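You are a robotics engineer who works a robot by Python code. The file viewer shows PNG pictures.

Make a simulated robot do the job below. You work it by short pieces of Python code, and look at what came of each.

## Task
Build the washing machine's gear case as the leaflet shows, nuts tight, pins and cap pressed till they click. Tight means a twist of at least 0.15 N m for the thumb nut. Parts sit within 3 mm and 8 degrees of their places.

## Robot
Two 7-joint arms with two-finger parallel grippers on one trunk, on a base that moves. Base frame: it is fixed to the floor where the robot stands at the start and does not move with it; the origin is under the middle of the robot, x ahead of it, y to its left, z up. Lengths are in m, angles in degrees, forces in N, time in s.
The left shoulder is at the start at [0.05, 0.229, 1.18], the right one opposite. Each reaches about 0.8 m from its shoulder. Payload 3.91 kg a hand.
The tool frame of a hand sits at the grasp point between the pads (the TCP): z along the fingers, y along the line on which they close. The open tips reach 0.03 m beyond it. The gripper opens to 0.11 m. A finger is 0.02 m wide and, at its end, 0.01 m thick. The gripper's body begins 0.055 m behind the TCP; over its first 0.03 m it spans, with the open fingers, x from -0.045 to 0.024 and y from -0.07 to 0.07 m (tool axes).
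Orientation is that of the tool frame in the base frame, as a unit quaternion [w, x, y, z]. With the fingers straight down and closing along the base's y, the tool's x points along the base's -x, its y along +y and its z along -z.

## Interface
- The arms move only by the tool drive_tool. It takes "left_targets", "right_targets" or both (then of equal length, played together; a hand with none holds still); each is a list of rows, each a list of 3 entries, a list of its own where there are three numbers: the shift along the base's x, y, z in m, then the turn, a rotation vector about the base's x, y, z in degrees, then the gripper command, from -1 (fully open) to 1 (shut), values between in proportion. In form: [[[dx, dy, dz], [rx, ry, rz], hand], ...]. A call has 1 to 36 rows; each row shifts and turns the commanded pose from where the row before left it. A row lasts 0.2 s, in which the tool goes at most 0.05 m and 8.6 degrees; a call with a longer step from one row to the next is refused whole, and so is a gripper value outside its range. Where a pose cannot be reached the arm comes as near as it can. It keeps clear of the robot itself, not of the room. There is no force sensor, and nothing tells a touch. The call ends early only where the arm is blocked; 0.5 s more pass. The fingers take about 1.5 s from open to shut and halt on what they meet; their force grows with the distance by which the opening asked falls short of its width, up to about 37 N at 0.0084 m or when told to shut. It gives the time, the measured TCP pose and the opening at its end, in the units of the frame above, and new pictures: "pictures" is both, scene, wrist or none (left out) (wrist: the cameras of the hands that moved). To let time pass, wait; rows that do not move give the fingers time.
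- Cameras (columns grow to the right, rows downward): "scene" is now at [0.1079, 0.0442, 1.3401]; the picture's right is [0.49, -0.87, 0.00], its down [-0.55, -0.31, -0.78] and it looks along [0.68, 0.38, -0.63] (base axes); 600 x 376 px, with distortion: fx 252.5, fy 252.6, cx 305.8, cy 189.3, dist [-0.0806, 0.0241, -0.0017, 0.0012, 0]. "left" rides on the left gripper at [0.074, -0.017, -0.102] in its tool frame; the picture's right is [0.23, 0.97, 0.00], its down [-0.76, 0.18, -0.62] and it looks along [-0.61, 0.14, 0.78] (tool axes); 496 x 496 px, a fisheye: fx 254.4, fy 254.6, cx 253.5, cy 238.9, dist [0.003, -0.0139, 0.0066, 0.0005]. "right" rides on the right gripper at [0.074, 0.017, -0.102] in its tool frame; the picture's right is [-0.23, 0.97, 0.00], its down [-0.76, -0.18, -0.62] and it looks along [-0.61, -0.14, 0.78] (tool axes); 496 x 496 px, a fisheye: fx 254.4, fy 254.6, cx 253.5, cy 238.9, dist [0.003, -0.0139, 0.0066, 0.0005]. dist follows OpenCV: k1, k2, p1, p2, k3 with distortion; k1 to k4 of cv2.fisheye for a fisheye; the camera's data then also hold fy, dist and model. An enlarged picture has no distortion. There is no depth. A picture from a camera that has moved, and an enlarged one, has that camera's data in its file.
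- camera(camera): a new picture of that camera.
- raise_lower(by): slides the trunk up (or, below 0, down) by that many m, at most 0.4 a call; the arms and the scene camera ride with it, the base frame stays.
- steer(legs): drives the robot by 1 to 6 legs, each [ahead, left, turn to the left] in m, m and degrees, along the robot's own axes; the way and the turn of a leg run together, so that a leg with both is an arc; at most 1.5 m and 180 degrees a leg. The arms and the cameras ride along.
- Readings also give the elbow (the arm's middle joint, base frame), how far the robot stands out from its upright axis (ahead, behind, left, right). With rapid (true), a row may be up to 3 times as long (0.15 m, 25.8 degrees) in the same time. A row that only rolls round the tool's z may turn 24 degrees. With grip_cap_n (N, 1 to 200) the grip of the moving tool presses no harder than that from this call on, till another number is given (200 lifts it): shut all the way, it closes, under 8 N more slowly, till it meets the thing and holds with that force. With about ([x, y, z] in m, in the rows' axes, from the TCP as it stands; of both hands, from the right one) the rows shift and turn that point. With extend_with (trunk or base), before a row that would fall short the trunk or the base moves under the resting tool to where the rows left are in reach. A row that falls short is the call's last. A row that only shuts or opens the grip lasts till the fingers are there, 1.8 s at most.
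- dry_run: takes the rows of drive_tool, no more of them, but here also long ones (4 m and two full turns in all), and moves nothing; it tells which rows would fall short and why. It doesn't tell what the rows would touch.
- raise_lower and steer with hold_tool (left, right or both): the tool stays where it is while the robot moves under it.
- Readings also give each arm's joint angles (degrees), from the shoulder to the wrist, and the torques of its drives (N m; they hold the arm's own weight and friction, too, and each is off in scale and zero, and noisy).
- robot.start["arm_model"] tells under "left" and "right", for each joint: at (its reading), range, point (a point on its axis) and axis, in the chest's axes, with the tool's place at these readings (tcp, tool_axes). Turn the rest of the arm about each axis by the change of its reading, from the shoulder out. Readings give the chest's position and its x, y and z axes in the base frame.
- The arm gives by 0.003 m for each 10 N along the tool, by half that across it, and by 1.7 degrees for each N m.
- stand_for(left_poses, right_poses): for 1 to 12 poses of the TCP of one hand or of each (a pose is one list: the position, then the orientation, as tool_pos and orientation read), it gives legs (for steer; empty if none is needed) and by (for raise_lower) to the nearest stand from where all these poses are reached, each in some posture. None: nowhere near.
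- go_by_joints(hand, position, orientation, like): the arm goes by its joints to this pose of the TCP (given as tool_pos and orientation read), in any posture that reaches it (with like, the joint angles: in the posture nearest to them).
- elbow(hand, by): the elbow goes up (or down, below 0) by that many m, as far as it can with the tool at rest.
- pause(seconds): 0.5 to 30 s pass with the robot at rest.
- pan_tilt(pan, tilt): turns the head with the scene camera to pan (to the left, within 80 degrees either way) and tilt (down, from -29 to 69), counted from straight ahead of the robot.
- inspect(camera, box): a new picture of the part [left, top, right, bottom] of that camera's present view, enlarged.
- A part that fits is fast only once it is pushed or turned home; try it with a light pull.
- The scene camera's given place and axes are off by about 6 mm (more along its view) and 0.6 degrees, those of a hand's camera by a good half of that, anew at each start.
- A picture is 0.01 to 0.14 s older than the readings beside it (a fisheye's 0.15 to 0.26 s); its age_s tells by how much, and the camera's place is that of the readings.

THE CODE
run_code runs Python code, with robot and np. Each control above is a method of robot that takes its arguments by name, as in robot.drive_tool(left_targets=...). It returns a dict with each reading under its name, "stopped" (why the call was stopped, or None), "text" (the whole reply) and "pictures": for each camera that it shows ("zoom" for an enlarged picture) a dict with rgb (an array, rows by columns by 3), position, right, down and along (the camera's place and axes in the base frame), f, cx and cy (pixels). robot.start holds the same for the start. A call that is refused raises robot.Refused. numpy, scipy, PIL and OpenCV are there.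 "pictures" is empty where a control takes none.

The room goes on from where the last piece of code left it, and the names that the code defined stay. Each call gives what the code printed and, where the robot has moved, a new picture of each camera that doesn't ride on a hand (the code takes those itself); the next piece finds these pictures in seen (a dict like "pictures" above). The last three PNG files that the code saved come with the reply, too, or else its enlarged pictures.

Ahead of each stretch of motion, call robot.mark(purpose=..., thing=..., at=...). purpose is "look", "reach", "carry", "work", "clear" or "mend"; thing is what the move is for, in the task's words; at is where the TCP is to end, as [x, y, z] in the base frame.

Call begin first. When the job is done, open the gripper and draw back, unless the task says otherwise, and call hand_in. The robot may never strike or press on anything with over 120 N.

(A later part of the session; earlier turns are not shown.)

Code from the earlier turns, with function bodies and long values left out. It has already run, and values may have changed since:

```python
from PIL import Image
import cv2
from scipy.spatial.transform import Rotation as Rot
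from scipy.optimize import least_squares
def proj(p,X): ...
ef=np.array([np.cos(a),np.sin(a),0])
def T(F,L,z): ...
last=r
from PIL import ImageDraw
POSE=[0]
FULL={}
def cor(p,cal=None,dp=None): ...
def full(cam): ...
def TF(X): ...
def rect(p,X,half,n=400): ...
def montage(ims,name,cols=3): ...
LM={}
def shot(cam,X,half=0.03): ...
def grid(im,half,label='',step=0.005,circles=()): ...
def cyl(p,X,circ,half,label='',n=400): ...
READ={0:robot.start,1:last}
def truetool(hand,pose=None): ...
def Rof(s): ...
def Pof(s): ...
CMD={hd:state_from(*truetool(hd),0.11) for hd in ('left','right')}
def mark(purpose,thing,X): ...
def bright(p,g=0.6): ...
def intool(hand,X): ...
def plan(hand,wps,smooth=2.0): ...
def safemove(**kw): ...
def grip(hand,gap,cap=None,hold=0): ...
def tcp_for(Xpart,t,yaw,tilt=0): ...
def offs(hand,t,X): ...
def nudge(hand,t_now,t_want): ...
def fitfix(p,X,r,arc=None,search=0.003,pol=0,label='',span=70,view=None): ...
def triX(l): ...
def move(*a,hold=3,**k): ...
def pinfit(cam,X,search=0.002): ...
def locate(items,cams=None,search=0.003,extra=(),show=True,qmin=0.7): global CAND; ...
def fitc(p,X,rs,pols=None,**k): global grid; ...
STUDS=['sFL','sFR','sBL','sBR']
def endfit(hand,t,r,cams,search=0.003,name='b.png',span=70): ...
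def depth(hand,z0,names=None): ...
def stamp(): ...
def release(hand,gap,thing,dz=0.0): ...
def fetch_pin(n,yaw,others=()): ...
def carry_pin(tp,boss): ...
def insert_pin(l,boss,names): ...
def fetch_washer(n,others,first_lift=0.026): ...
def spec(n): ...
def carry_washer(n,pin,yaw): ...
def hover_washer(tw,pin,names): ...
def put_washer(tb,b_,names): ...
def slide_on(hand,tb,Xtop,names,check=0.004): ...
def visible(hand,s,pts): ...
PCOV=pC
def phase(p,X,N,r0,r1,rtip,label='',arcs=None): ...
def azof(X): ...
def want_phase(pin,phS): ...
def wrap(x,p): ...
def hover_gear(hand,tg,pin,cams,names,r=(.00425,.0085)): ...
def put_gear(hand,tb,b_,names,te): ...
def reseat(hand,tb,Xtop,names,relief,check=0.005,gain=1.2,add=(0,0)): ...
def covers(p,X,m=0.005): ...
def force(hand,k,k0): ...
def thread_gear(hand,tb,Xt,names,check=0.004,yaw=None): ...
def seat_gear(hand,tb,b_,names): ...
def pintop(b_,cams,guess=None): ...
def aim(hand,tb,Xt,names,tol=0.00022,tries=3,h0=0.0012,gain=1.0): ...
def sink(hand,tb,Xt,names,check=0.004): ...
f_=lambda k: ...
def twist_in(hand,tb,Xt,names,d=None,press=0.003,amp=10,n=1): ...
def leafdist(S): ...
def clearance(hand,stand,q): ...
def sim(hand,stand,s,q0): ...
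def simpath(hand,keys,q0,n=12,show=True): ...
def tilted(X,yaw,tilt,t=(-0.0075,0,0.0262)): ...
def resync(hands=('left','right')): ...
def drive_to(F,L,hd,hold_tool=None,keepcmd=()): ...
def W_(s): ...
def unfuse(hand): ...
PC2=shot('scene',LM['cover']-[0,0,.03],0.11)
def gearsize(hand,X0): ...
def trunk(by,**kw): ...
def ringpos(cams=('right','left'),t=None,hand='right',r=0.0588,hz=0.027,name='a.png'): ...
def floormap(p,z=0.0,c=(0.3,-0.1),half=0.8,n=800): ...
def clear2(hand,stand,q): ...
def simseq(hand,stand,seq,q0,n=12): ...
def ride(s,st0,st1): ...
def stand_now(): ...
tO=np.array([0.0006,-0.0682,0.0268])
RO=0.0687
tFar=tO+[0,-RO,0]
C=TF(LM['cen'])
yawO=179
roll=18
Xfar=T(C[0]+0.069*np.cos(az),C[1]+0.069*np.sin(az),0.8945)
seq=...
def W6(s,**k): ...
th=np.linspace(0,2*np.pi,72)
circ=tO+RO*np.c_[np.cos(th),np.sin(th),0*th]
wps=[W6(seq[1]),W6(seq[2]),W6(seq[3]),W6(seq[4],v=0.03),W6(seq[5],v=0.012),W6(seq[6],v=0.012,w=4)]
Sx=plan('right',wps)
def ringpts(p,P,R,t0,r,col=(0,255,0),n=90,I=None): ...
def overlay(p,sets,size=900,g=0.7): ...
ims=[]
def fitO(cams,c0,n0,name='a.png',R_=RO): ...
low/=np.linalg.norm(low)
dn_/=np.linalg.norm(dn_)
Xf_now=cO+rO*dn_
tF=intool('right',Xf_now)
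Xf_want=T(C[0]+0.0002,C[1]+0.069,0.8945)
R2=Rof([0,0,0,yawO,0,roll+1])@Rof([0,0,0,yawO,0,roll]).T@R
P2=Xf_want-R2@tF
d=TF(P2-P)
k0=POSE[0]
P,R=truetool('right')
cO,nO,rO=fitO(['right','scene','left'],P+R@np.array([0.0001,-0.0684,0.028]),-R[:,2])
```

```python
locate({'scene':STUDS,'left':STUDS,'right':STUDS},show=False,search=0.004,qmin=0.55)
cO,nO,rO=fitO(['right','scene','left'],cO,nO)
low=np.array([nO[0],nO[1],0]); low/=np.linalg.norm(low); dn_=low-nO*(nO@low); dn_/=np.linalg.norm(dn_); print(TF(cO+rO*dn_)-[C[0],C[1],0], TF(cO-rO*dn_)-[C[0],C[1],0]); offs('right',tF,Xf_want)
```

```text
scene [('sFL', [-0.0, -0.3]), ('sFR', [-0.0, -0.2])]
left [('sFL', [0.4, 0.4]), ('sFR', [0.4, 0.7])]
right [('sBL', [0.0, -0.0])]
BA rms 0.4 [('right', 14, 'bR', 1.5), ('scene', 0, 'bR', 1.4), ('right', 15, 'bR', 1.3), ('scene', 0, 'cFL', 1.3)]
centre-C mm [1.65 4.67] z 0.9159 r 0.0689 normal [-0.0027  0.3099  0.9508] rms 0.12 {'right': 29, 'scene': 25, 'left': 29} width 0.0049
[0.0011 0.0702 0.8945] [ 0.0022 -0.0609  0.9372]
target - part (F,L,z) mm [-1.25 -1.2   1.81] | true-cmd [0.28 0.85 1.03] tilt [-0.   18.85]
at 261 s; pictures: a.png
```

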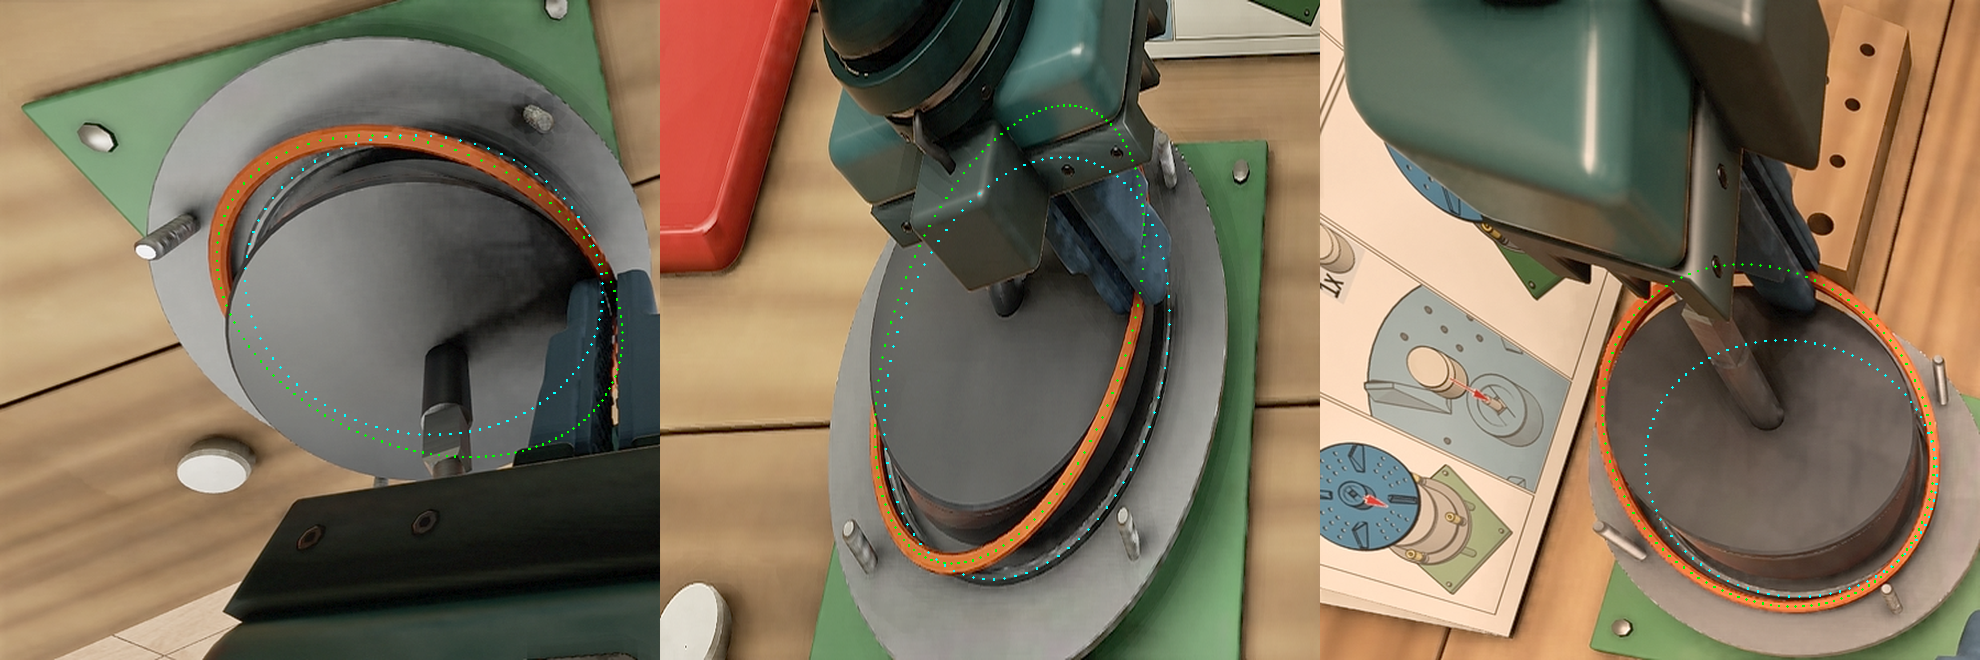

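```python
move(right=[dict(dF=-0.0015,dL=-0.0013,dz=0.0007,rows=1)],smooth=0)
locate({'scene':STUDS,'left':STUDS,'right':STUDS},show=False,search=0.004,qmin=0.55)
cO,nO,rO=fitO(['right','scene','left'],cO,nO)
low=np.array([nO[0],nO[1],0]); low/=np.linalg.norm(low); dn_=low-nO*(nO@low); dn_/=np.linalg.norm(dn_); far=TF(cO+rO*dn_)-[C[0],C[1],0]; print(far, TF(cO-rO*dn_)-[C[0],C[1],0])
if abs(far[1]-0.0689)<0.0008 and abs(TF(cO)[0]-C[0])<0.0008:
    mark('clear','O-ring',Pof(CMD['right'])+[0,0,0.05])
    grip('right',0.011,hold=3)
    cO,nO,rO=fitO(['right','scene','left'],T(C[0],C[1],0.8945),[0,0,1])
```

```text
right cmd [  0.671    0.1277   0.9628 179.       0.      19.       0.    ] | meas-cmd mm [ 1.8 -0.7  2.9] deg [0.1 0.1 0.1] gap 0.0046 q [81, 11, -99, 93, 87, -98, -70]
scene [('sFL', [-0.0, -0.3]), ('sFR', [-0.0, -0.1])]
left [('sFL', [0.3, 0.3]), ('sFR', [0.4, 0.6])]
right [('sBL', [-0.3, -1.6])]
BA rms 0.4 [('right', 14, 'bR', 1.5), ('scene', 0, 'bR', 1.4), ('right', 15, 'bR', 1.3), ('scene', 0, 'cFL', 1.3)]
centre-C mm [0.57 3.53] z 0.9168 r 0.0689 normal [-0.0028  0.3114  0.9503] rms 0.14 {'right': 29, 'scene': 28, 'left': 25} width 0.0049
[-0.      0.069   0.8954] [ 0.0012 -0.062   0.9383]
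right gap 0.0115 
centre-C mm [ 0.78 -0.64] z 0.8938 r 0.0695 normal [-0.0019  0.0018  1.    ] rms 0.21 {'right': 54, 'scene': 34, 'left': 15} width 0.0045
at 263 s; pictures: scene, a.png
```

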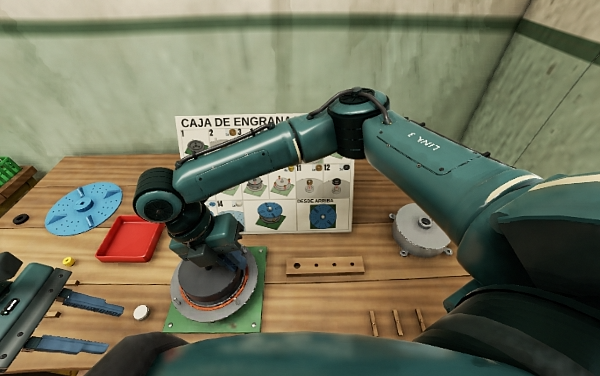

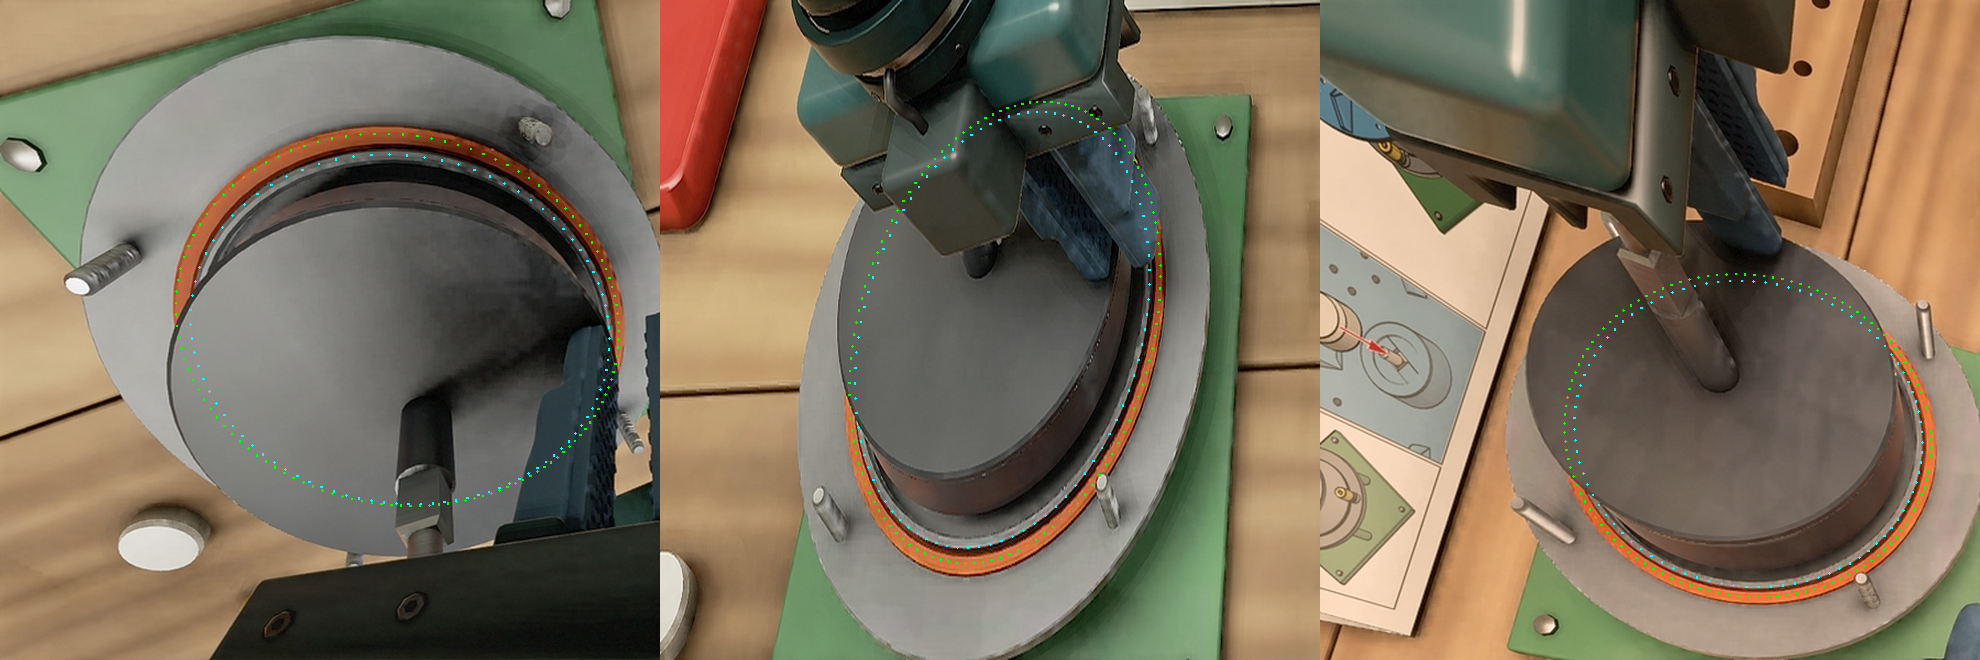

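```python
Xc=T(0.7927,-0.3191,0.89); ps=shot('scene',Xc-[0,0,0.02],0.11)
prs=[k for k in FULL if k[0]=='right' and 248<READ[k[1]]['time_s']<255]; print(prs)
ims=[cv2.resize(bright(ps,0.8)['rgb'],(660,660))]
for p in (ps,PCOV,PC2,FULL[prs[0]]):
    ims.append(grid(rect(bright(p,0.8),T(0.7927,-0.3191,0.845),0.11,660),0.11,p['cam'],step=0.01,circles=[(0,0,0.082,(0,255,0))]))
montage(ims,'a.png',3)
```

```text
[('right', 118), ('right', 119), ('right', 122)]
at 263 s; pictures: a.png
```

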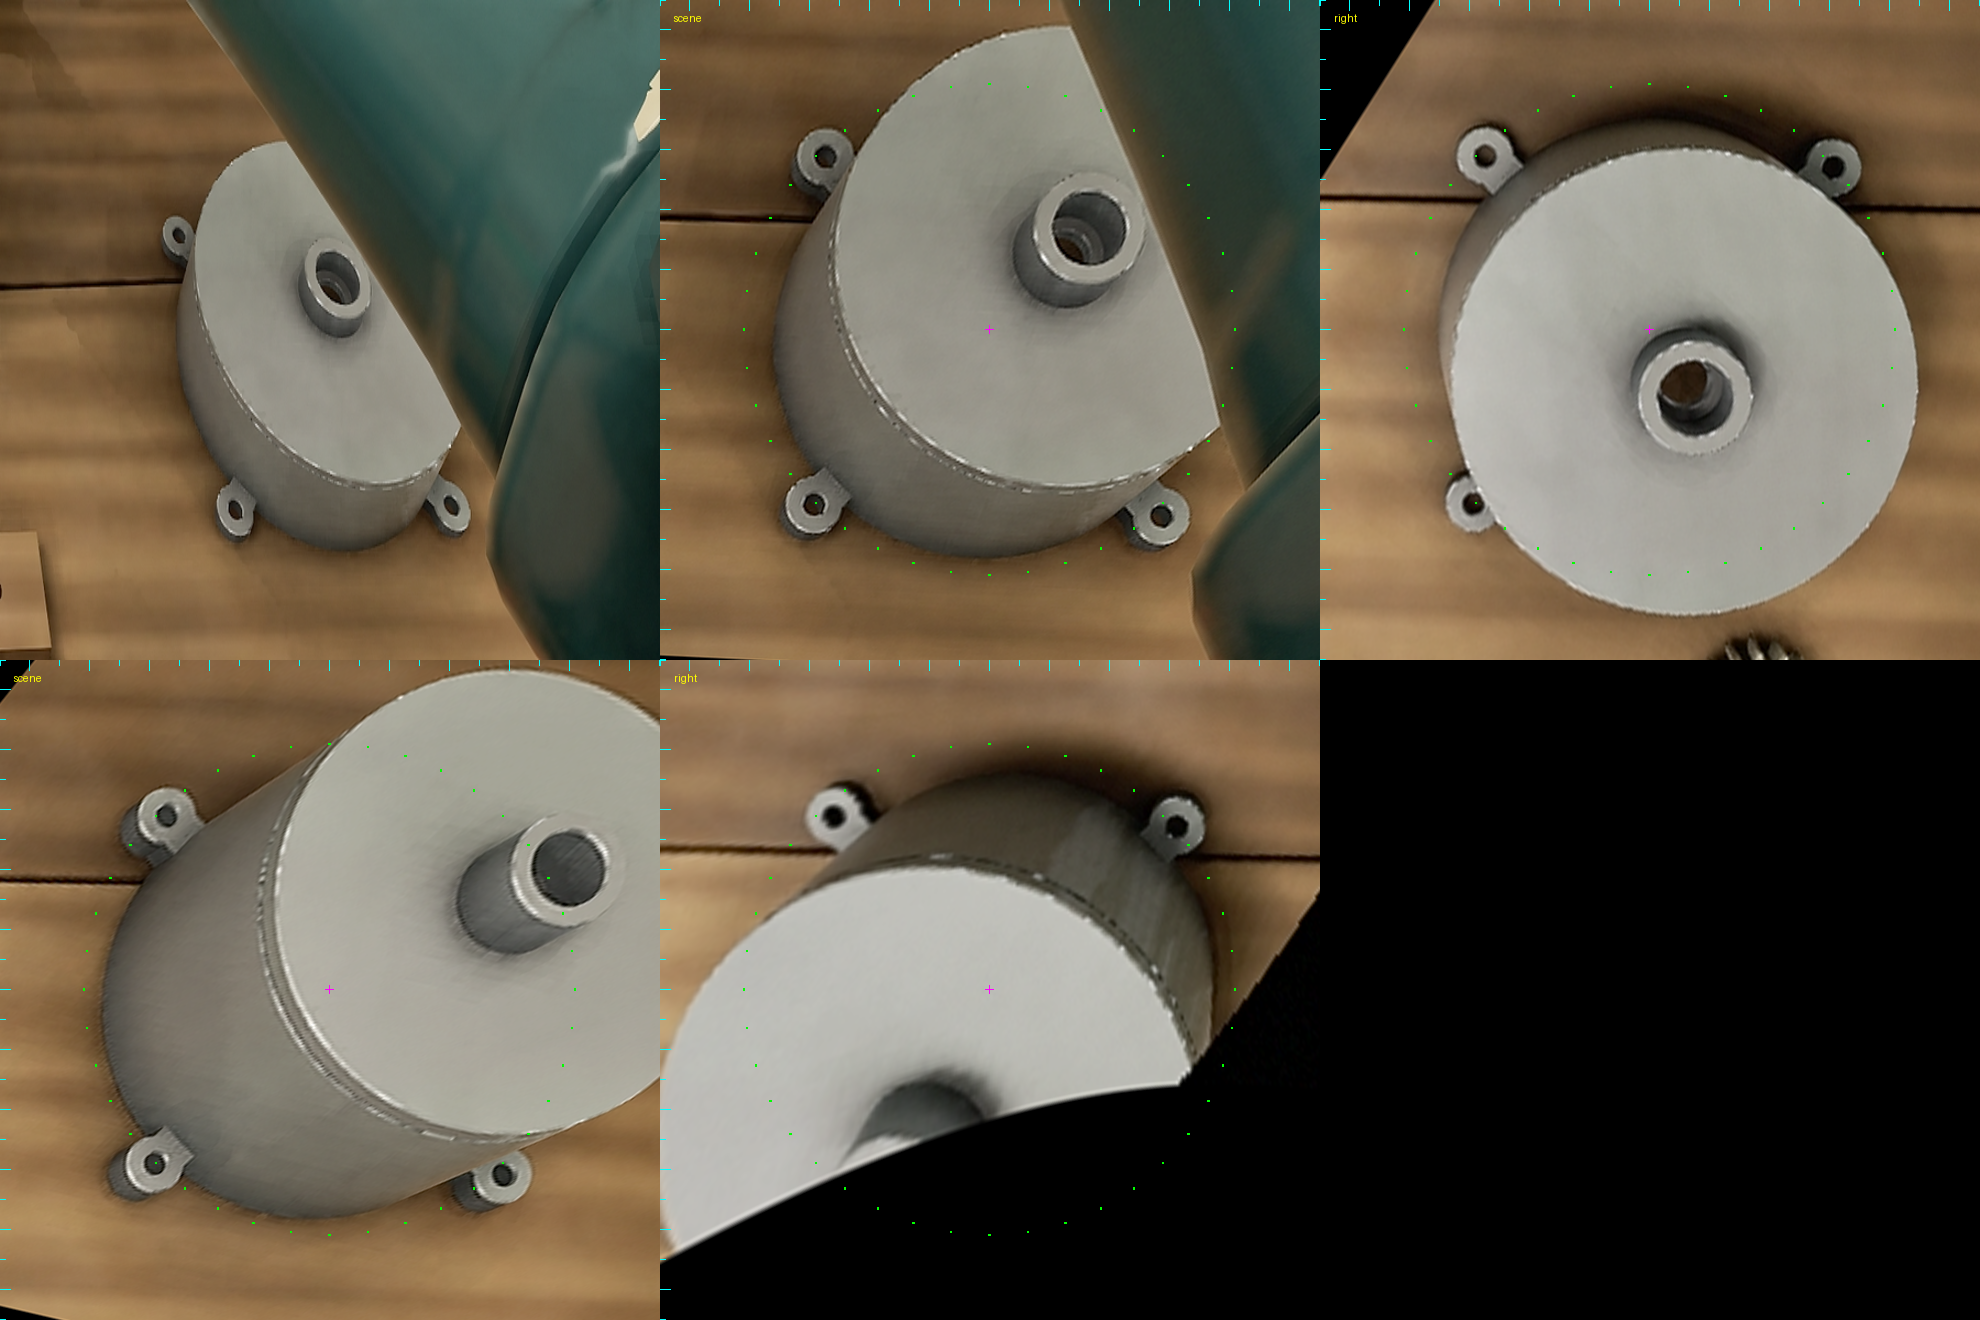

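```python
mark('reach','cover',T(0.7905,-0.3205,0.915))
seq=[CMD['right'][:6],[0.671,0.115,0.995,175,0,11],[0.69,0.0,1.02,150,0,0],[0.775,-0.27,0.99,105,0,0],[0.7905,-0.3205,0.95,102,0,0],[0.7905,-0.3205,0.915,102,0,0]]
simseq('right',stand_now(),seq,last['right_joint angles'])
safemove(right=[W6(seq[1],v=0.02,w=5),W6(seq[2],gap=0.05),W6(seq[3]),W6(seq[4],v=0.03)])
l=[];ims=[]
for cam in ('right','scene'):
    X0=T(0.7905,-0.3205,0.897); p=shot(cam,X0,0.03); X,rr,ov=fitc(p,X0,[0.0113,0.0155],[0,0],search=0.005); l.append((p,X)); ims.append(cv2.resize(ov,(500,500))); print(cam,TF(X),rr)
montage(ims+[full('right')['rgb']],'a.png',3)
```

```text
[  0.671   0.115   0.995 175.      0.     11.   ] [ 83.  18. -95. 102.  87. -94. -65.] err 0.0001 elb [ 0.76 -0.14  1.21] {'upper': 0.068, 'fore': 0.081, 'wrist': 0.112, 'hand': 0.068, 'table': 0.159, 'wall': 0.384, 'rwall': 0.399}
[  0.69   0.     1.02 150.     0.     0.  ] [ 84.  48. -91. 127.  83. -88. -45.] err 0.0000 elb [ 0.75 -0.29  1.22] {'upper': 0.076, 'fore': 0.083, 'wrist': 0.118, 'hand': 0.09, 'table': 0.201, 'wall': 0.365, 'rwall': 0.241}
[  0.775  -0.27    0.99  105.      0.      0.   ] [ 79.  97. -94. 121.  83. -77. -54.] err 0.0000 elb [ 0.57 -0.48  1.25] {'upper': 0.205, 'fore': 0.094, 'wrist': 0.067, 'hand': 0.068, 'table': 0.205, 'wall': 0.328, 'rwall': 0.053}
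[  0.79  -0.32   0.95 102.     0.     0.  ] [ 76.  98. -99. 112.  83. -68. -62.] err 0.0001 elb [ 0.57 -0.49  1.25] {'upper': 0.329, 'fore': 0.163, 'wrist': 0.144, 'hand': 0.11, 'table': 0.165, 'wall': 0.316, 'rwall': 0.049}
[  0.79   -0.32    0.915 102.      0.      0.   ] [  73.   95. -103.  109.   81.  -62.  -61.] err 0.0000 elb [ 0.58 -0.48  1.25] {'upper': 0.328, 'fore': 0.184, 'wrist': 0.151, 'hand': 0.12, 'table': 0.13, 'wall': 0.316, 'rwall': 0.05}
20 rows: every row is in reach
right cmd [  0.7905  -0.3205   0.95   102.       0.       0.       0.05  ] | meas-cmd mm [-2.6  0.7  0.9] deg [-0.2  0.2 -0. ] gap 0.0506 q [72, 100, -94, 113, 84, -68, -62]
right [ 0.7919 -0.3224  0.897 ] [0.011  0.0161]
scene [ 0.7889 -0.3192  0.897 ] [0.0112 0.0158]
at 267 s; pictures: scene, a.png
```

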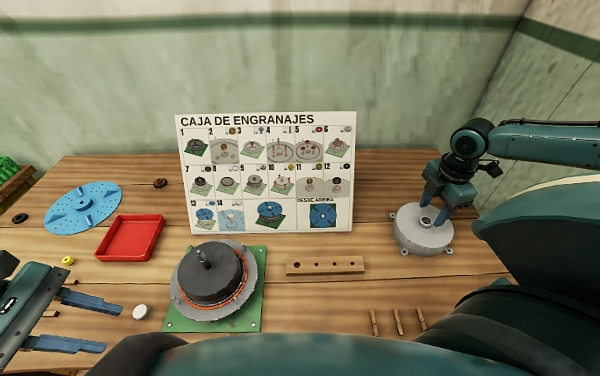

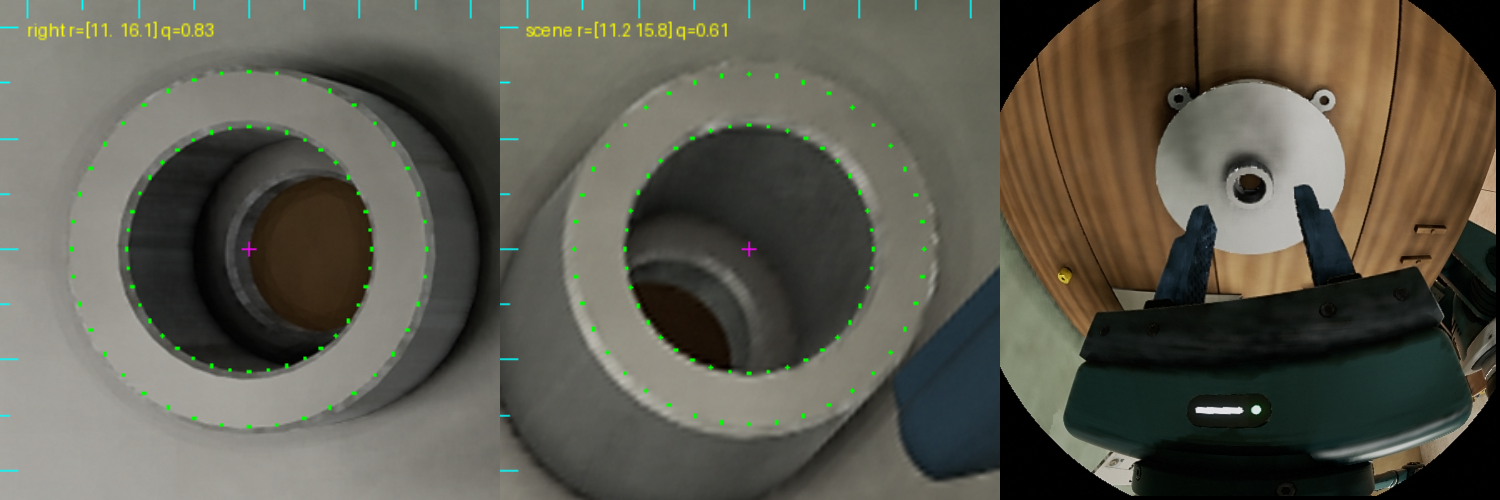

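```python
SP=np.linalg.norm(LM['sFR']-LM['sBR']); print(SP)
def lugfit(cam,X0,search=0.004):
    p=shot(cam,X0,0.018); X,rr,ov=fitc(p,X0,[0.0038,0.0087],[0,0],search=search,win=0.0004); return p,X,rr,ov
L1=lugfit('right',T(0.7905-0.0595,-0.3205-0.056,0.845)); L2=lugfit('right',T(0.7905+0.056,-0.3205-0.0595,0.845))
o=cor(L1[0])['position']; s=SP/np.linalg.norm(L1[1]-L2[1]); A=o+(L1[1]-o)*s; B=o+(L2[1]-o)*s; print(s,TF(A),TF(B),L1[2]*s,L2[2]*s)
u=(B-A)/SP; Cc=(A+B)/2+np.cross([0,0,1],u)*SP/2; print('centre',TF(Cc),'yaw of right side',np.degrees(np.arctan2(*TF(u)[1::-1])),'studs',np.degrees(np.arctan2(*TF(LM['sBR']-LM['sFR'])[1::-1])))
p,X=l[0]; Xh,rr,ovh=fitc(p,X,[0.0117,0.0161],[0,0],search=0.001,win=0.0003)
def onaxis(o,X,Cc):
    d=X-o; t=(Cc-o)[:2]@d[:2]/(d[:2]@d[:2]); return o+t*d,t
Xh2,t=onaxis(o,Xh,Cc); print('hub top',TF(Xh2),rr*t,(TF(Xh2)-TF(Cc))*1000)
X0=Cc.copy(); X0[2]=0.885; p3=shot('right',X0,0.08); Xt3,rr3,ov3=fitc(p3,X0,[0.0695],[0],search=0.003); X4,t=onaxis(o,Xt3,Cc); print('top',TF(X4),rr3*t)
montage([cv2.resize(i,(490,490)) for i in (L1[3],L2[3],ovh,cyl(bright(p,0.8),Xh2,[(Xh2[2],0.0161),(Xh2[2]-0.012,0.0165),(Xh2[2]-0.012,0.011),(Xh2[2]-0.012,0.008)],0.025))],'a.png',4)
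```

```text
0.11593113805504653
0.9996556984318825 [ 0.732  -0.3767  0.8451] [ 0.8478 -0.3811  0.8451] [0.0042 0.0089] [0.004  0.0091]
centre [ 0.7921 -0.321   0.8451] yaw of right side -2.1974382744397736 studs -1.073017749693623
hub top [ 0.792  -0.321   0.8948] [0.0118 0.0164] [-0.1249  0.007  49.6848]
top [ 0.7921 -0.321   0.8819] [0.0714]
at 267 s; pictures: a.png
```

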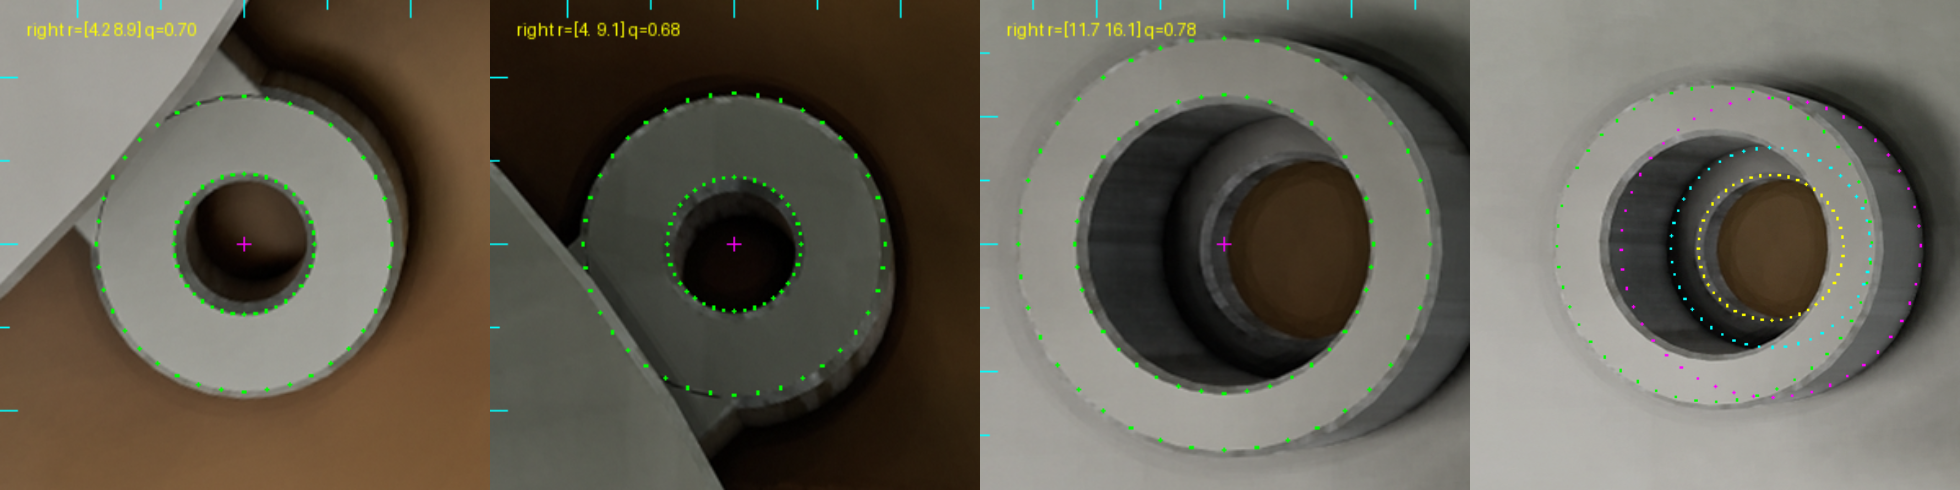

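```python
d=offs('right',(0,0,0.0288),T(0.7921,-0.321,0.8843))
move(right=[dict(dF=d[0],dL=d[1],dz=d[2]*0.6,v=0.02,gap=0.044),dict(dz=d[2]*0.4,v=0.01)],smooth=1)
def coverpose(hand='right',tc=None,search=0.004,name='a.png',show=True,lugs=(-1,1),yaw0=None):
    """the cover's lug-plane centre and lug directions in the tool frame, from the two lugs that the hand camera sees"""
    P,R=truetool(hand); res=[]
    for t in TL: res.append(lugfit(hand,P+R@t,search))
    o=cor(res[0][0])['position']; s=SP/np.linalg.norm(res[0][1]-res[1][1]); A=o+(res[0][1]-o)*s; B=o+(res[1][1]-o)*s
    u=(B-A)/SP; Cc=(A+B)/2+np.cross([0,0,1],u)*SP/2
    Xh0=Cc+[0,0,0.0497]; p=shot(hand,Xh0,0.025); Xh,rr,ovh=fitc(p,Xh0,[0.0118],[0],search=0.002,win=0.0003); Xh2,t=onaxis(o,Xh,Cc)
    print('lugs in tool',(intool(hand,A)*1000).round(2),(intool(hand,B)*1000).round(2),'centre',(intool(hand,Cc)*1000).round(2),'hub top',(intool(hand,Xh2)*1000).round(2),'r',rr*t,'side yaw %.2f'%np.degrees(np.arctan2(*TF(u)[1::-1])))
    if show: montage([cv2.resize(i,(490,490)) for i in (res[0][3],res[1][3],ovh)]+[cv2.resize(full(hand)['rgb'],(490,490))],name,4)
    return A,B,Cc,Xh2
TL=[intool('right',A),intool('right',B)]
A,B,Cc,Xh2=coverpose()
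```

```text
target - part (F,L,z) mm [  2.7   -0.65 -37.13] | true-cmd [-1.12  0.11  0.23] tilt [ 0.07 -0.04]
right cmd [  0.7932  -0.3211   0.9129 102.       0.       0.       0.044 ] | meas-cmd mm [-1.4  0.6  1.2] deg [-0.2  0.2 -0. ] gap 0.0443 q [68, 96, -98, 109, 82, -62, -62]
lugs in tool [41.82 71.39 68.08] [ 69.14 -41.27  68.13] centre [-0.85  1.4  68.2 ] hub top [-0.93  1.39 18.51] r [0.0117] side yaw -1.74
at 269 s; pictures: scene, a.png
```

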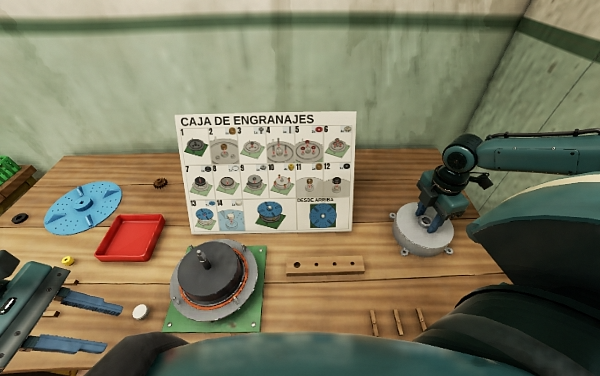

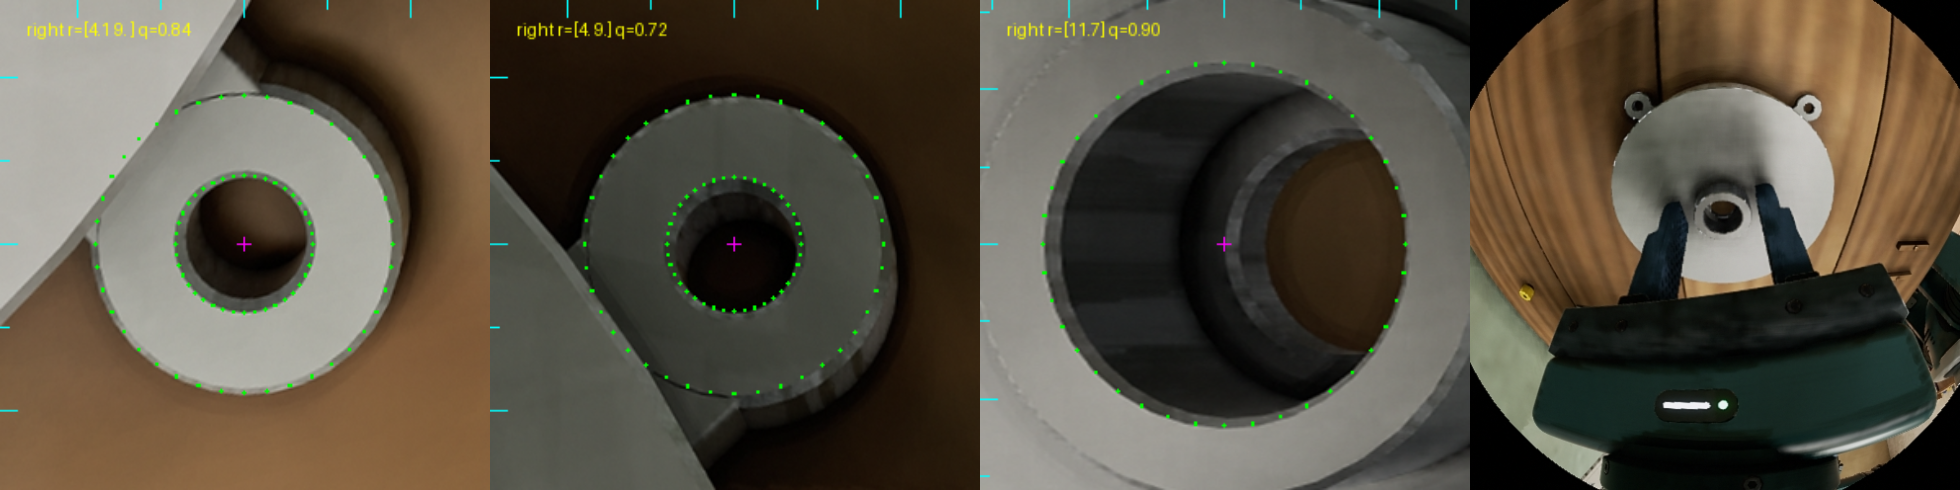

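```python
w=nudge('right',(-0.0009,0.0014,0.0185),(0,0,0.018)); w['gap']=0.039
move(right=[w],smooth=0,hold=0,quiet=True)
grip('right',0,200,hold=1)
TL=[intool('right',A),intool('right',B)]
A,B,Cc,Xh2=coverpose(); TL=[intool('right',A),intool('right',B)]; tC=intool('right',Cc); tH=intool('right',Xh2)
sy=np.degrees(np.arctan2(*TF(B-A)[1::-1])); want=np.degrees(np.arctan2(*TF(LM['sBR']-LM['sFR'])[1::-1])); yawC=102+want-sy; print(yawC)
Ph=TF(tcp_for(T(C[0],C[1],0.962),tC,yawC)); print(Ph)
seq=[CMD['right'][:6],[0.792,-0.321,0.925,102,0,0],[0.76,-0.29,1.0,102,0,0],[0.705,-0.14,1.07,102,0,0],[0.675,0.05,1.082,yawC,0,0],[Ph[0],Ph[1],1.08,yawC,0,0],[Ph[0],Ph[1],Ph[2],yawC,0,0]]
simseq('right',stand_now(),seq,last['right_joint angles'])
wps=[W6(seq[1],v=0.012),W6(seq[2],v=0.03),W6(seq[3]),W6(seq[4]),W6(seq[5],v=0.03),dict(rows=1),W6(seq[6],v=0.015)]
Sx=plan('right',wps); circ=tC+0.092*np.c_[np.cos(th),np.sin(th),0*th]
for s in Sx:
    Pw=np.array([TF(x) for x in Pof(s)+circ@Rof(s).T]); cc=TF(Pof(s)+Rof(s)@tC); print(s[:3].round(3),'leaf %.3f'%leafdist(Pw).min(),'dist %.3f bottom %.3f'%(np.hypot(*(cc-C)[:2]),cc[2]-0.006))
```

```text
right gap 0.0323 
lugs in tool [43.25 69.98 68.08] [ 70.61 -42.68  68.12] centre [ 0.6  -0.03 68.17] hub top [ 0.53  0.01 18.45] r [0.0117] side yaw -1.78
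102.70783135762868
[0.6721 0.1812 1.0302]
[  0.792  -0.321   0.925 102.      0.      0.   ] [ 69.  96. -96. 110.  82. -64. -61.] err 0.0001 elb [ 0.58 -0.48  1.25] {'upper': 0.327, 'fore': 0.183, 'wrist': 0.15, 'hand': 0.12, 'table': 0.129, 'wall': 0.314, 'rwall': 0.053}
[  0.76  -0.29   1.   102.     0.     0.  ] [ 74. 102. -88. 124.  85. -77. -55.] err 0.0002 elb [ 0.55 -0.49  1.26] {'upper': 0.328, 'fore': 0.182, 'wrist': 0.154, 'hand': 0.122, 'table': 0.147, 'wall': 0.317, 'rwall': 0.043}
[  0.705  -0.14    1.07  102.      0.      0.   ] [ 83.  80. -79. 138.  92. -94. -18.] err 0.0000 elb [ 0.65 -0.44  1.24] {'upper': 0.301, 'fore': 0.126, 'wrist': 0.1, 'hand': 0.092, 'table': 0.221, 'wall': 0.351, 'rwall': 0.045}
[  0.675   0.05    1.082 102.708   0.      0.   ] [ 86.  36. -81. 122.  91. -97.   9.] err 0.0000 elb [ 0.76 -0.23  1.23] {'upper': 0.13, 'fore': 0.105, 'wrist': 0.099, 'hand': 0.098, 'table': 0.286, 'wall': 0.404, 'rwall': 0.114}
[  0.672   0.181   1.08  102.708   0.      0.   ] [ 88.  12. -83.  97.  89. -97.   7.] err 0.0000 elb [ 0.75 -0.11  1.24] {'upper': 0.075, 'fore': 0.088, 'wrist': 0.124, 'hand': 0.121, 'table': 0.295, 'wall': 0.431, 'rwall': 0.313}
[  0.672   0.181   1.03  102.708   0.      0.   ] [ 83.  13. -87.  97.  84. -92.   7.] err 0.0000 elb [ 0.75 -0.11  1.21] {'upper': 0.069, 'fore': 0.082, 'wrist': 0.116, 'hand': 0.111, 'table': 0.245, 'wall': 0.434, 'rwall': 0.427}
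[ 0.792 -0.321  0.916] leaf 0.080 dist 0.516 bottom 0.842
[ 0.789 -0.318  0.928] leaf 0.079 dist 0.513 bottom 0.854
[ 0.782 -0.311  0.949] leaf 0.076 dist 0.504 bottom 0.875
[ 0.771 -0.3    0.975] leaf 0.075 dist 0.492 bottom 0.900
[ 0.759 -0.283  0.997] leaf 0.071 dist 0.473 bottom 0.923
[ 0.747 -0.256  1.016] leaf 0.064 dist 0.443 bottom 0.942
[ 0.735 -0.221  1.032] leaf 0.061 dist 0.407 bottom 0.958
[ 0.722 -0.187  1.048] leaf 0.053 dist 0.372 bottom 0.974
[ 0.711 -0.152  1.062] leaf 0.050 dist 0.336 bottom 0.988
[ 0.702 -0.116  1.071] leaf 0.051 dist 0.298 bottom 0.997
[ 0.695 -0.077  1.074] leaf 0.053 dist 0.259 bottom 1.000
[ 0.689 -0.038  1.076] leaf 0.061 dist 0.219 bottom 1.002
[0.683 0.002 1.079] leaf 0.078 dist 0.180 bottom 1.005
[0.677 0.039 1.081] leaf 0.101 dist 0.142 bottom 1.007
[0.675 0.072 1.082] leaf 0.115 dist 0.109 bottom 1.007
[0.674 0.102 1.081] leaf 0.097 dist 0.079 bottom 1.007
[0.673 0.132 1.081] leaf 0.083 dist 0.049 bottom 1.007
[0.673 0.16  1.08 ] leaf 0.074 dist 0.021 bottom 1.006
[0.672 0.177 1.079] leaf 0.071 dist 0.004 bottom 1.005
[0.672 0.181 1.073] leaf 0.069 dist 0.000 bottom 0.999
[0.672 0.181 1.06 ] leaf 0.066 dist 0.000 bottom 0.986
[0.672 0.181 1.045] leaf 0.063 dist 0.000 bottom 0.971
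[0.672 0.181 1.034] leaf 0.061 dist 0.000 bottom 0.960
[0.672 0.181 1.03 ] leaf 0.061 dist 0.000 bottom 0.956
at 270 s; pictures: scene, a.png
```

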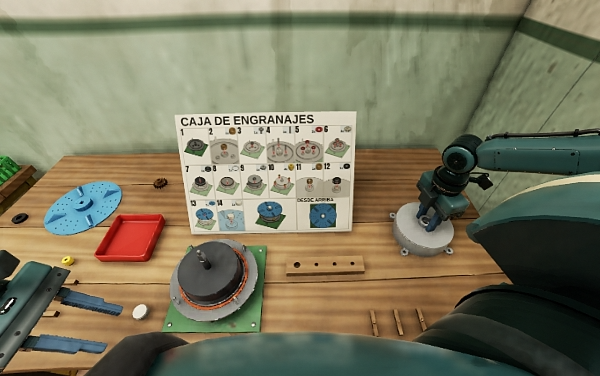

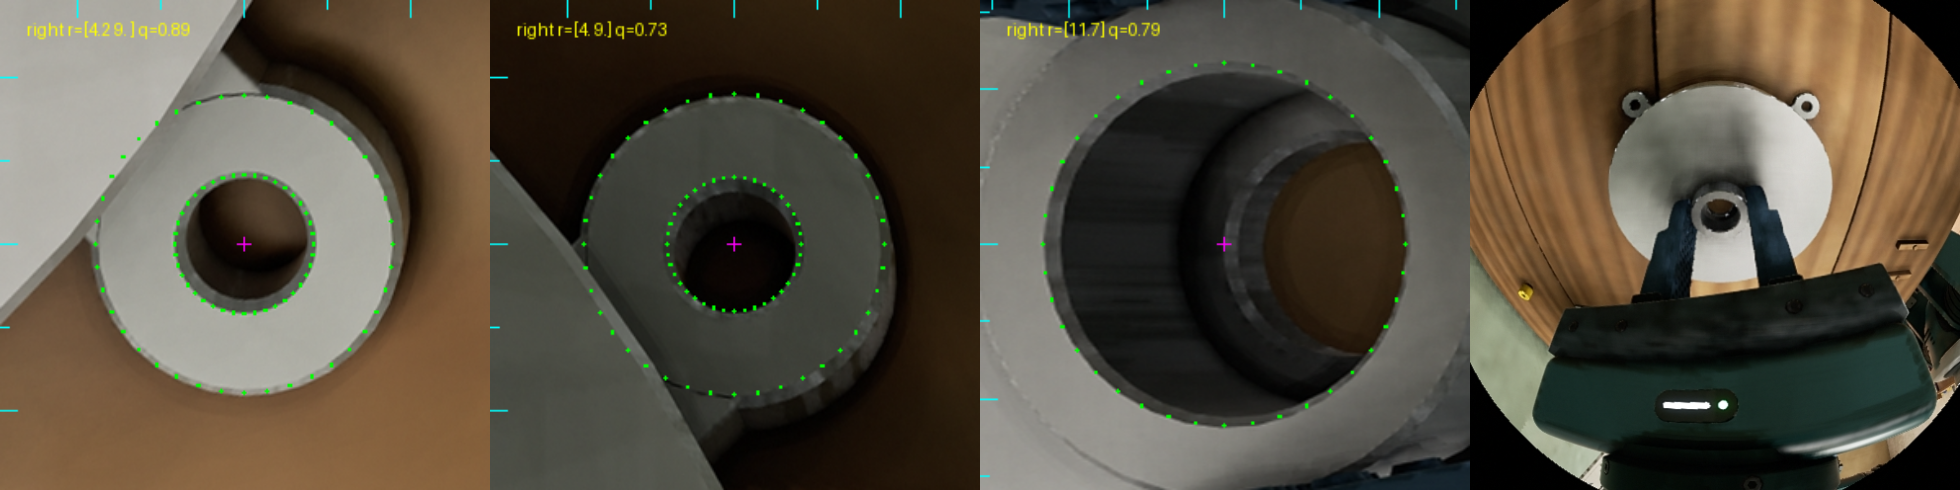

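```python
mark('carry','cover',T(C[0],C[1],0.97)); kfree=POSE[0]
safemove(right=wps)
locate({'right':['sFR','sBR'],'scene':['sFL','sFR'],'left':['sFL','sBL','sFR']},show=True,search=0.004,qmin=0.6)
A,B,Cc,Xh2=coverpose(name='a.png')
print((TF(A)-TF(LM['sFR']))*1000,(TF(B)-TF(LM['sBR']))*1000,(TF(Xh2)-TF(LM['tipR']))*1000)
montage([cv2.resize(bright(shot(c_,T(C[0],C[1],0.94),0.12),0.8)['rgb'],(660,660)) for c_ in ('right','scene','left')],'b.png',3)
```

```text
27 rows: every row is in reach
right cmd [  0.6721   0.1812   1.0302 102.7078   0.       0.       0.    ] | meas-cmd mm [ 0.3 -1.4  2.5] deg [-0.2 -0.  -0.2] gap 0.0323 q [83, 13, -86, 98, 83, -93, 8]
right [('sFR', [0.1, -0.2])]
scene [('sFL', [0.0, -0.2]), ('sFR', [0.0, -0.1])]
left [('sFL', [0.4, 0.2]), ('sFR', [0.4, 0.4])]
BA rms 0.4 [('right', 14, 'bR', 1.5), ('scene', 0, 'bR', 1.4), ('right', 15, 'bR', 1.3), ('scene', 0, 'cFL', 1.3)]
lugs in tool [43.03 69.93 68.42] [ 70.44 -42.71  68.47] centre [ 0.41 -0.09 68.43] hub top [ 0.41 -0.02 18.6 ] r [0.0118] side yaw -1.08
[-0.1308 -0.2067 45.5141] [-0.1259 -0.213  45.4187] [-0.3847 -0.8279 21.1724]
at 276 s; pictures: scene, loc.png, a.png, b.png
```

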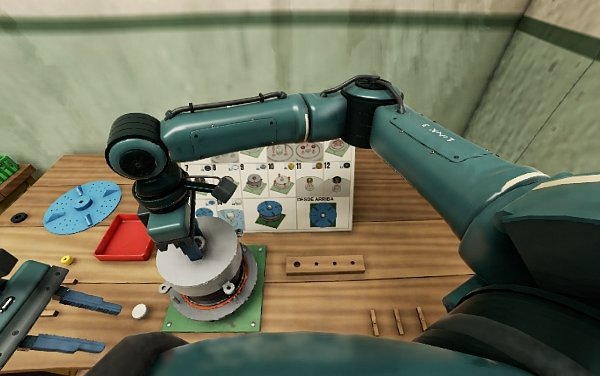

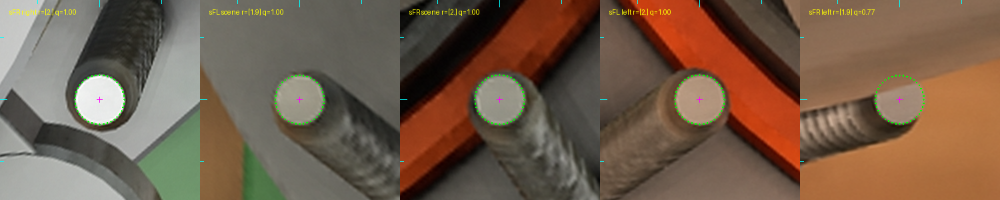

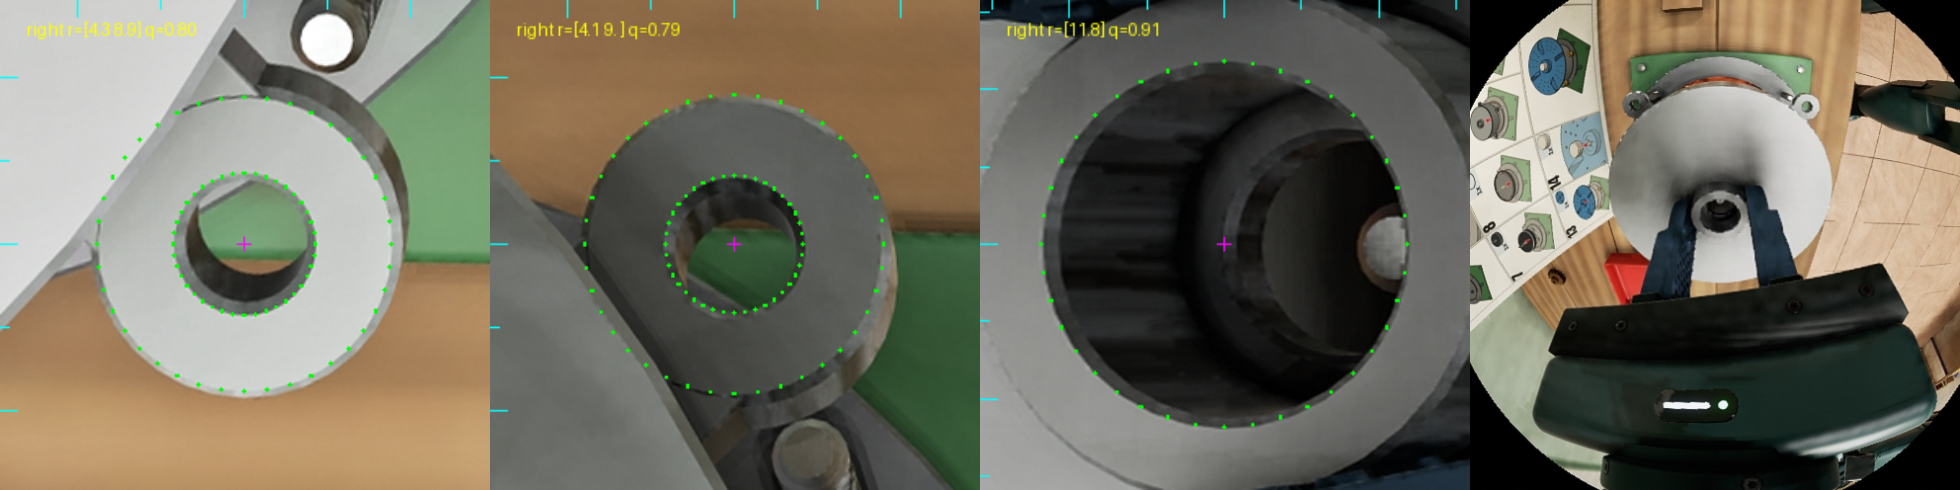

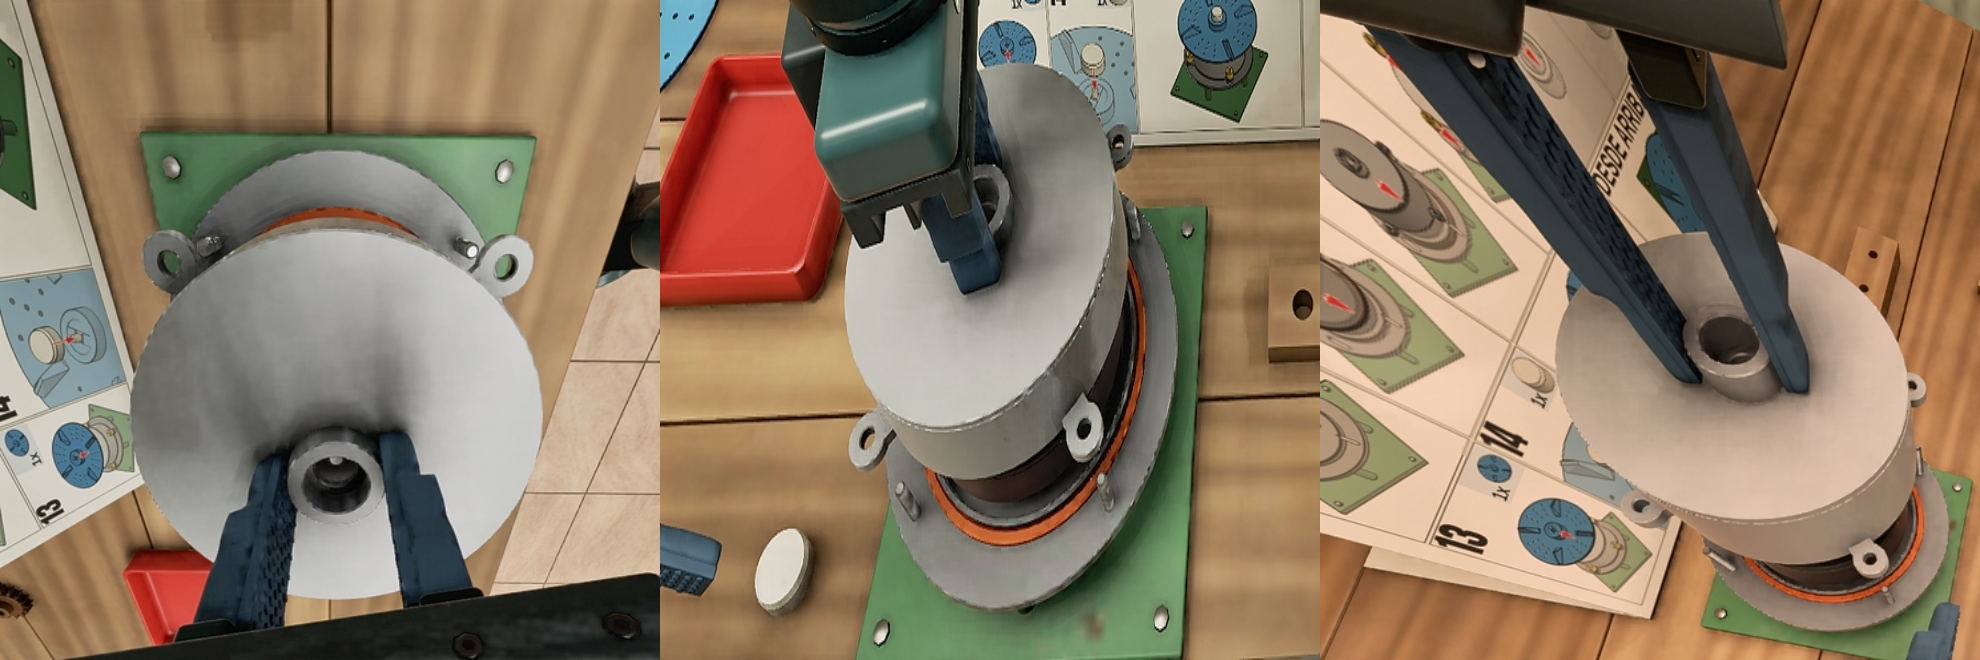

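```python
SC=np.mean([LM[s_] for s_ in STUDS],axis=0)
def covfit(z,items,search=0.002,name='a.png'):
    """pose of the cover (shift and turn from 'lugs right over the studs, lug tops at z')"""
    SC=np.mean([LM[s_] for s_ in STUDS],axis=0); c0=np.r_[SC[:2],z]; mdl={s_:np.r_[(LM[s_]-SC)[:2],0] for s_ in STUDS}; mdl['hub']=np.array([0,0,0.0497])
    obs=[];ims=[]
    for cam,ns in items.items():
        for n in ns:
            X0=c0+mdl[n]
            try:
                if n=='hub': p=shot(cam,X0,0.025); X,rr,ov=fitc(p,X0,[0.0118],[0],search=search,win=0.0003)
                else: p,X,rr,ov=lugfit(cam,X0,search)
            except Exception as e: print(cam,n,'fail'); continue
            o=cor(p)['position']; v=(X-o)/np.linalg.norm(X-o); obs.append((n,o,v,cam)); ims.append(cv2.resize(ov,(280,280)))
    def f(x):
        Rr=Rot.from_rotvec(x[3:]).as_matrix(); out=[]
        for n,o,v,cam in obs: Y=c0+x[:3]+Rr@mdl[n]-o; out+=list(Y-v*(Y@v))
        return np.r_[out,x[3:5]*0.003]
    x=least_squares(f,np.zeros(6),loss='cauchy',f_scale=0.0002).x; Rr=Rot.from_rotvec(x[3:]).as_matrix()
    print('shift',(TF(x[:3])*1000).round(2),'turn',np.degrees(TF(x[3:])).round(2),'res',[(o[3][0]+o[0],round(float(e)*1000,2)) for o,e in zip(obs,np.linalg.norm(f(x)[:-2].reshape(-1,3),axis=1))])
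    print({n:(TF(x[:3]+Rr@m-m)*1000).round(2).tolist() for n,m in mdl.items()}); montage(ims,name,7); return c0+x[:3],Rr
Xcv,Rcv=covfit(0.9625,{'right':['sFR','sBR','hub'],'scene':['sFL','sFR'],'left':['sFR','hub']}); print(TF(SC),C,TF(LM['tipR']))
```

```text
shift [-0.18 -0.23 -0.15] turn [-0.08 -0.23 -0.  ] res [('rsFR', 0.04), ('rsBR', 0.04), ('rhub', 0.16), ('ssFL', 0.18), ('ssFR', 0.13), ('lsFR', 0.1), ('lhub', 0.31)]
{'sFL': [-0.17, -0.22, -0.46], 'sFR': [-0.18, -0.22, -0.3], 'sBL': [-0.17, -0.23, 0.0], 'sBR': [-0.18, -0.23, 0.16], 'hub': [-0.37, -0.16, -0.15]}
[0.6723 0.1807 0.9169] [0.6723 0.1807 0.8964] [0.6724 0.1813 0.9911]
at 276 s; pictures: a.png
```

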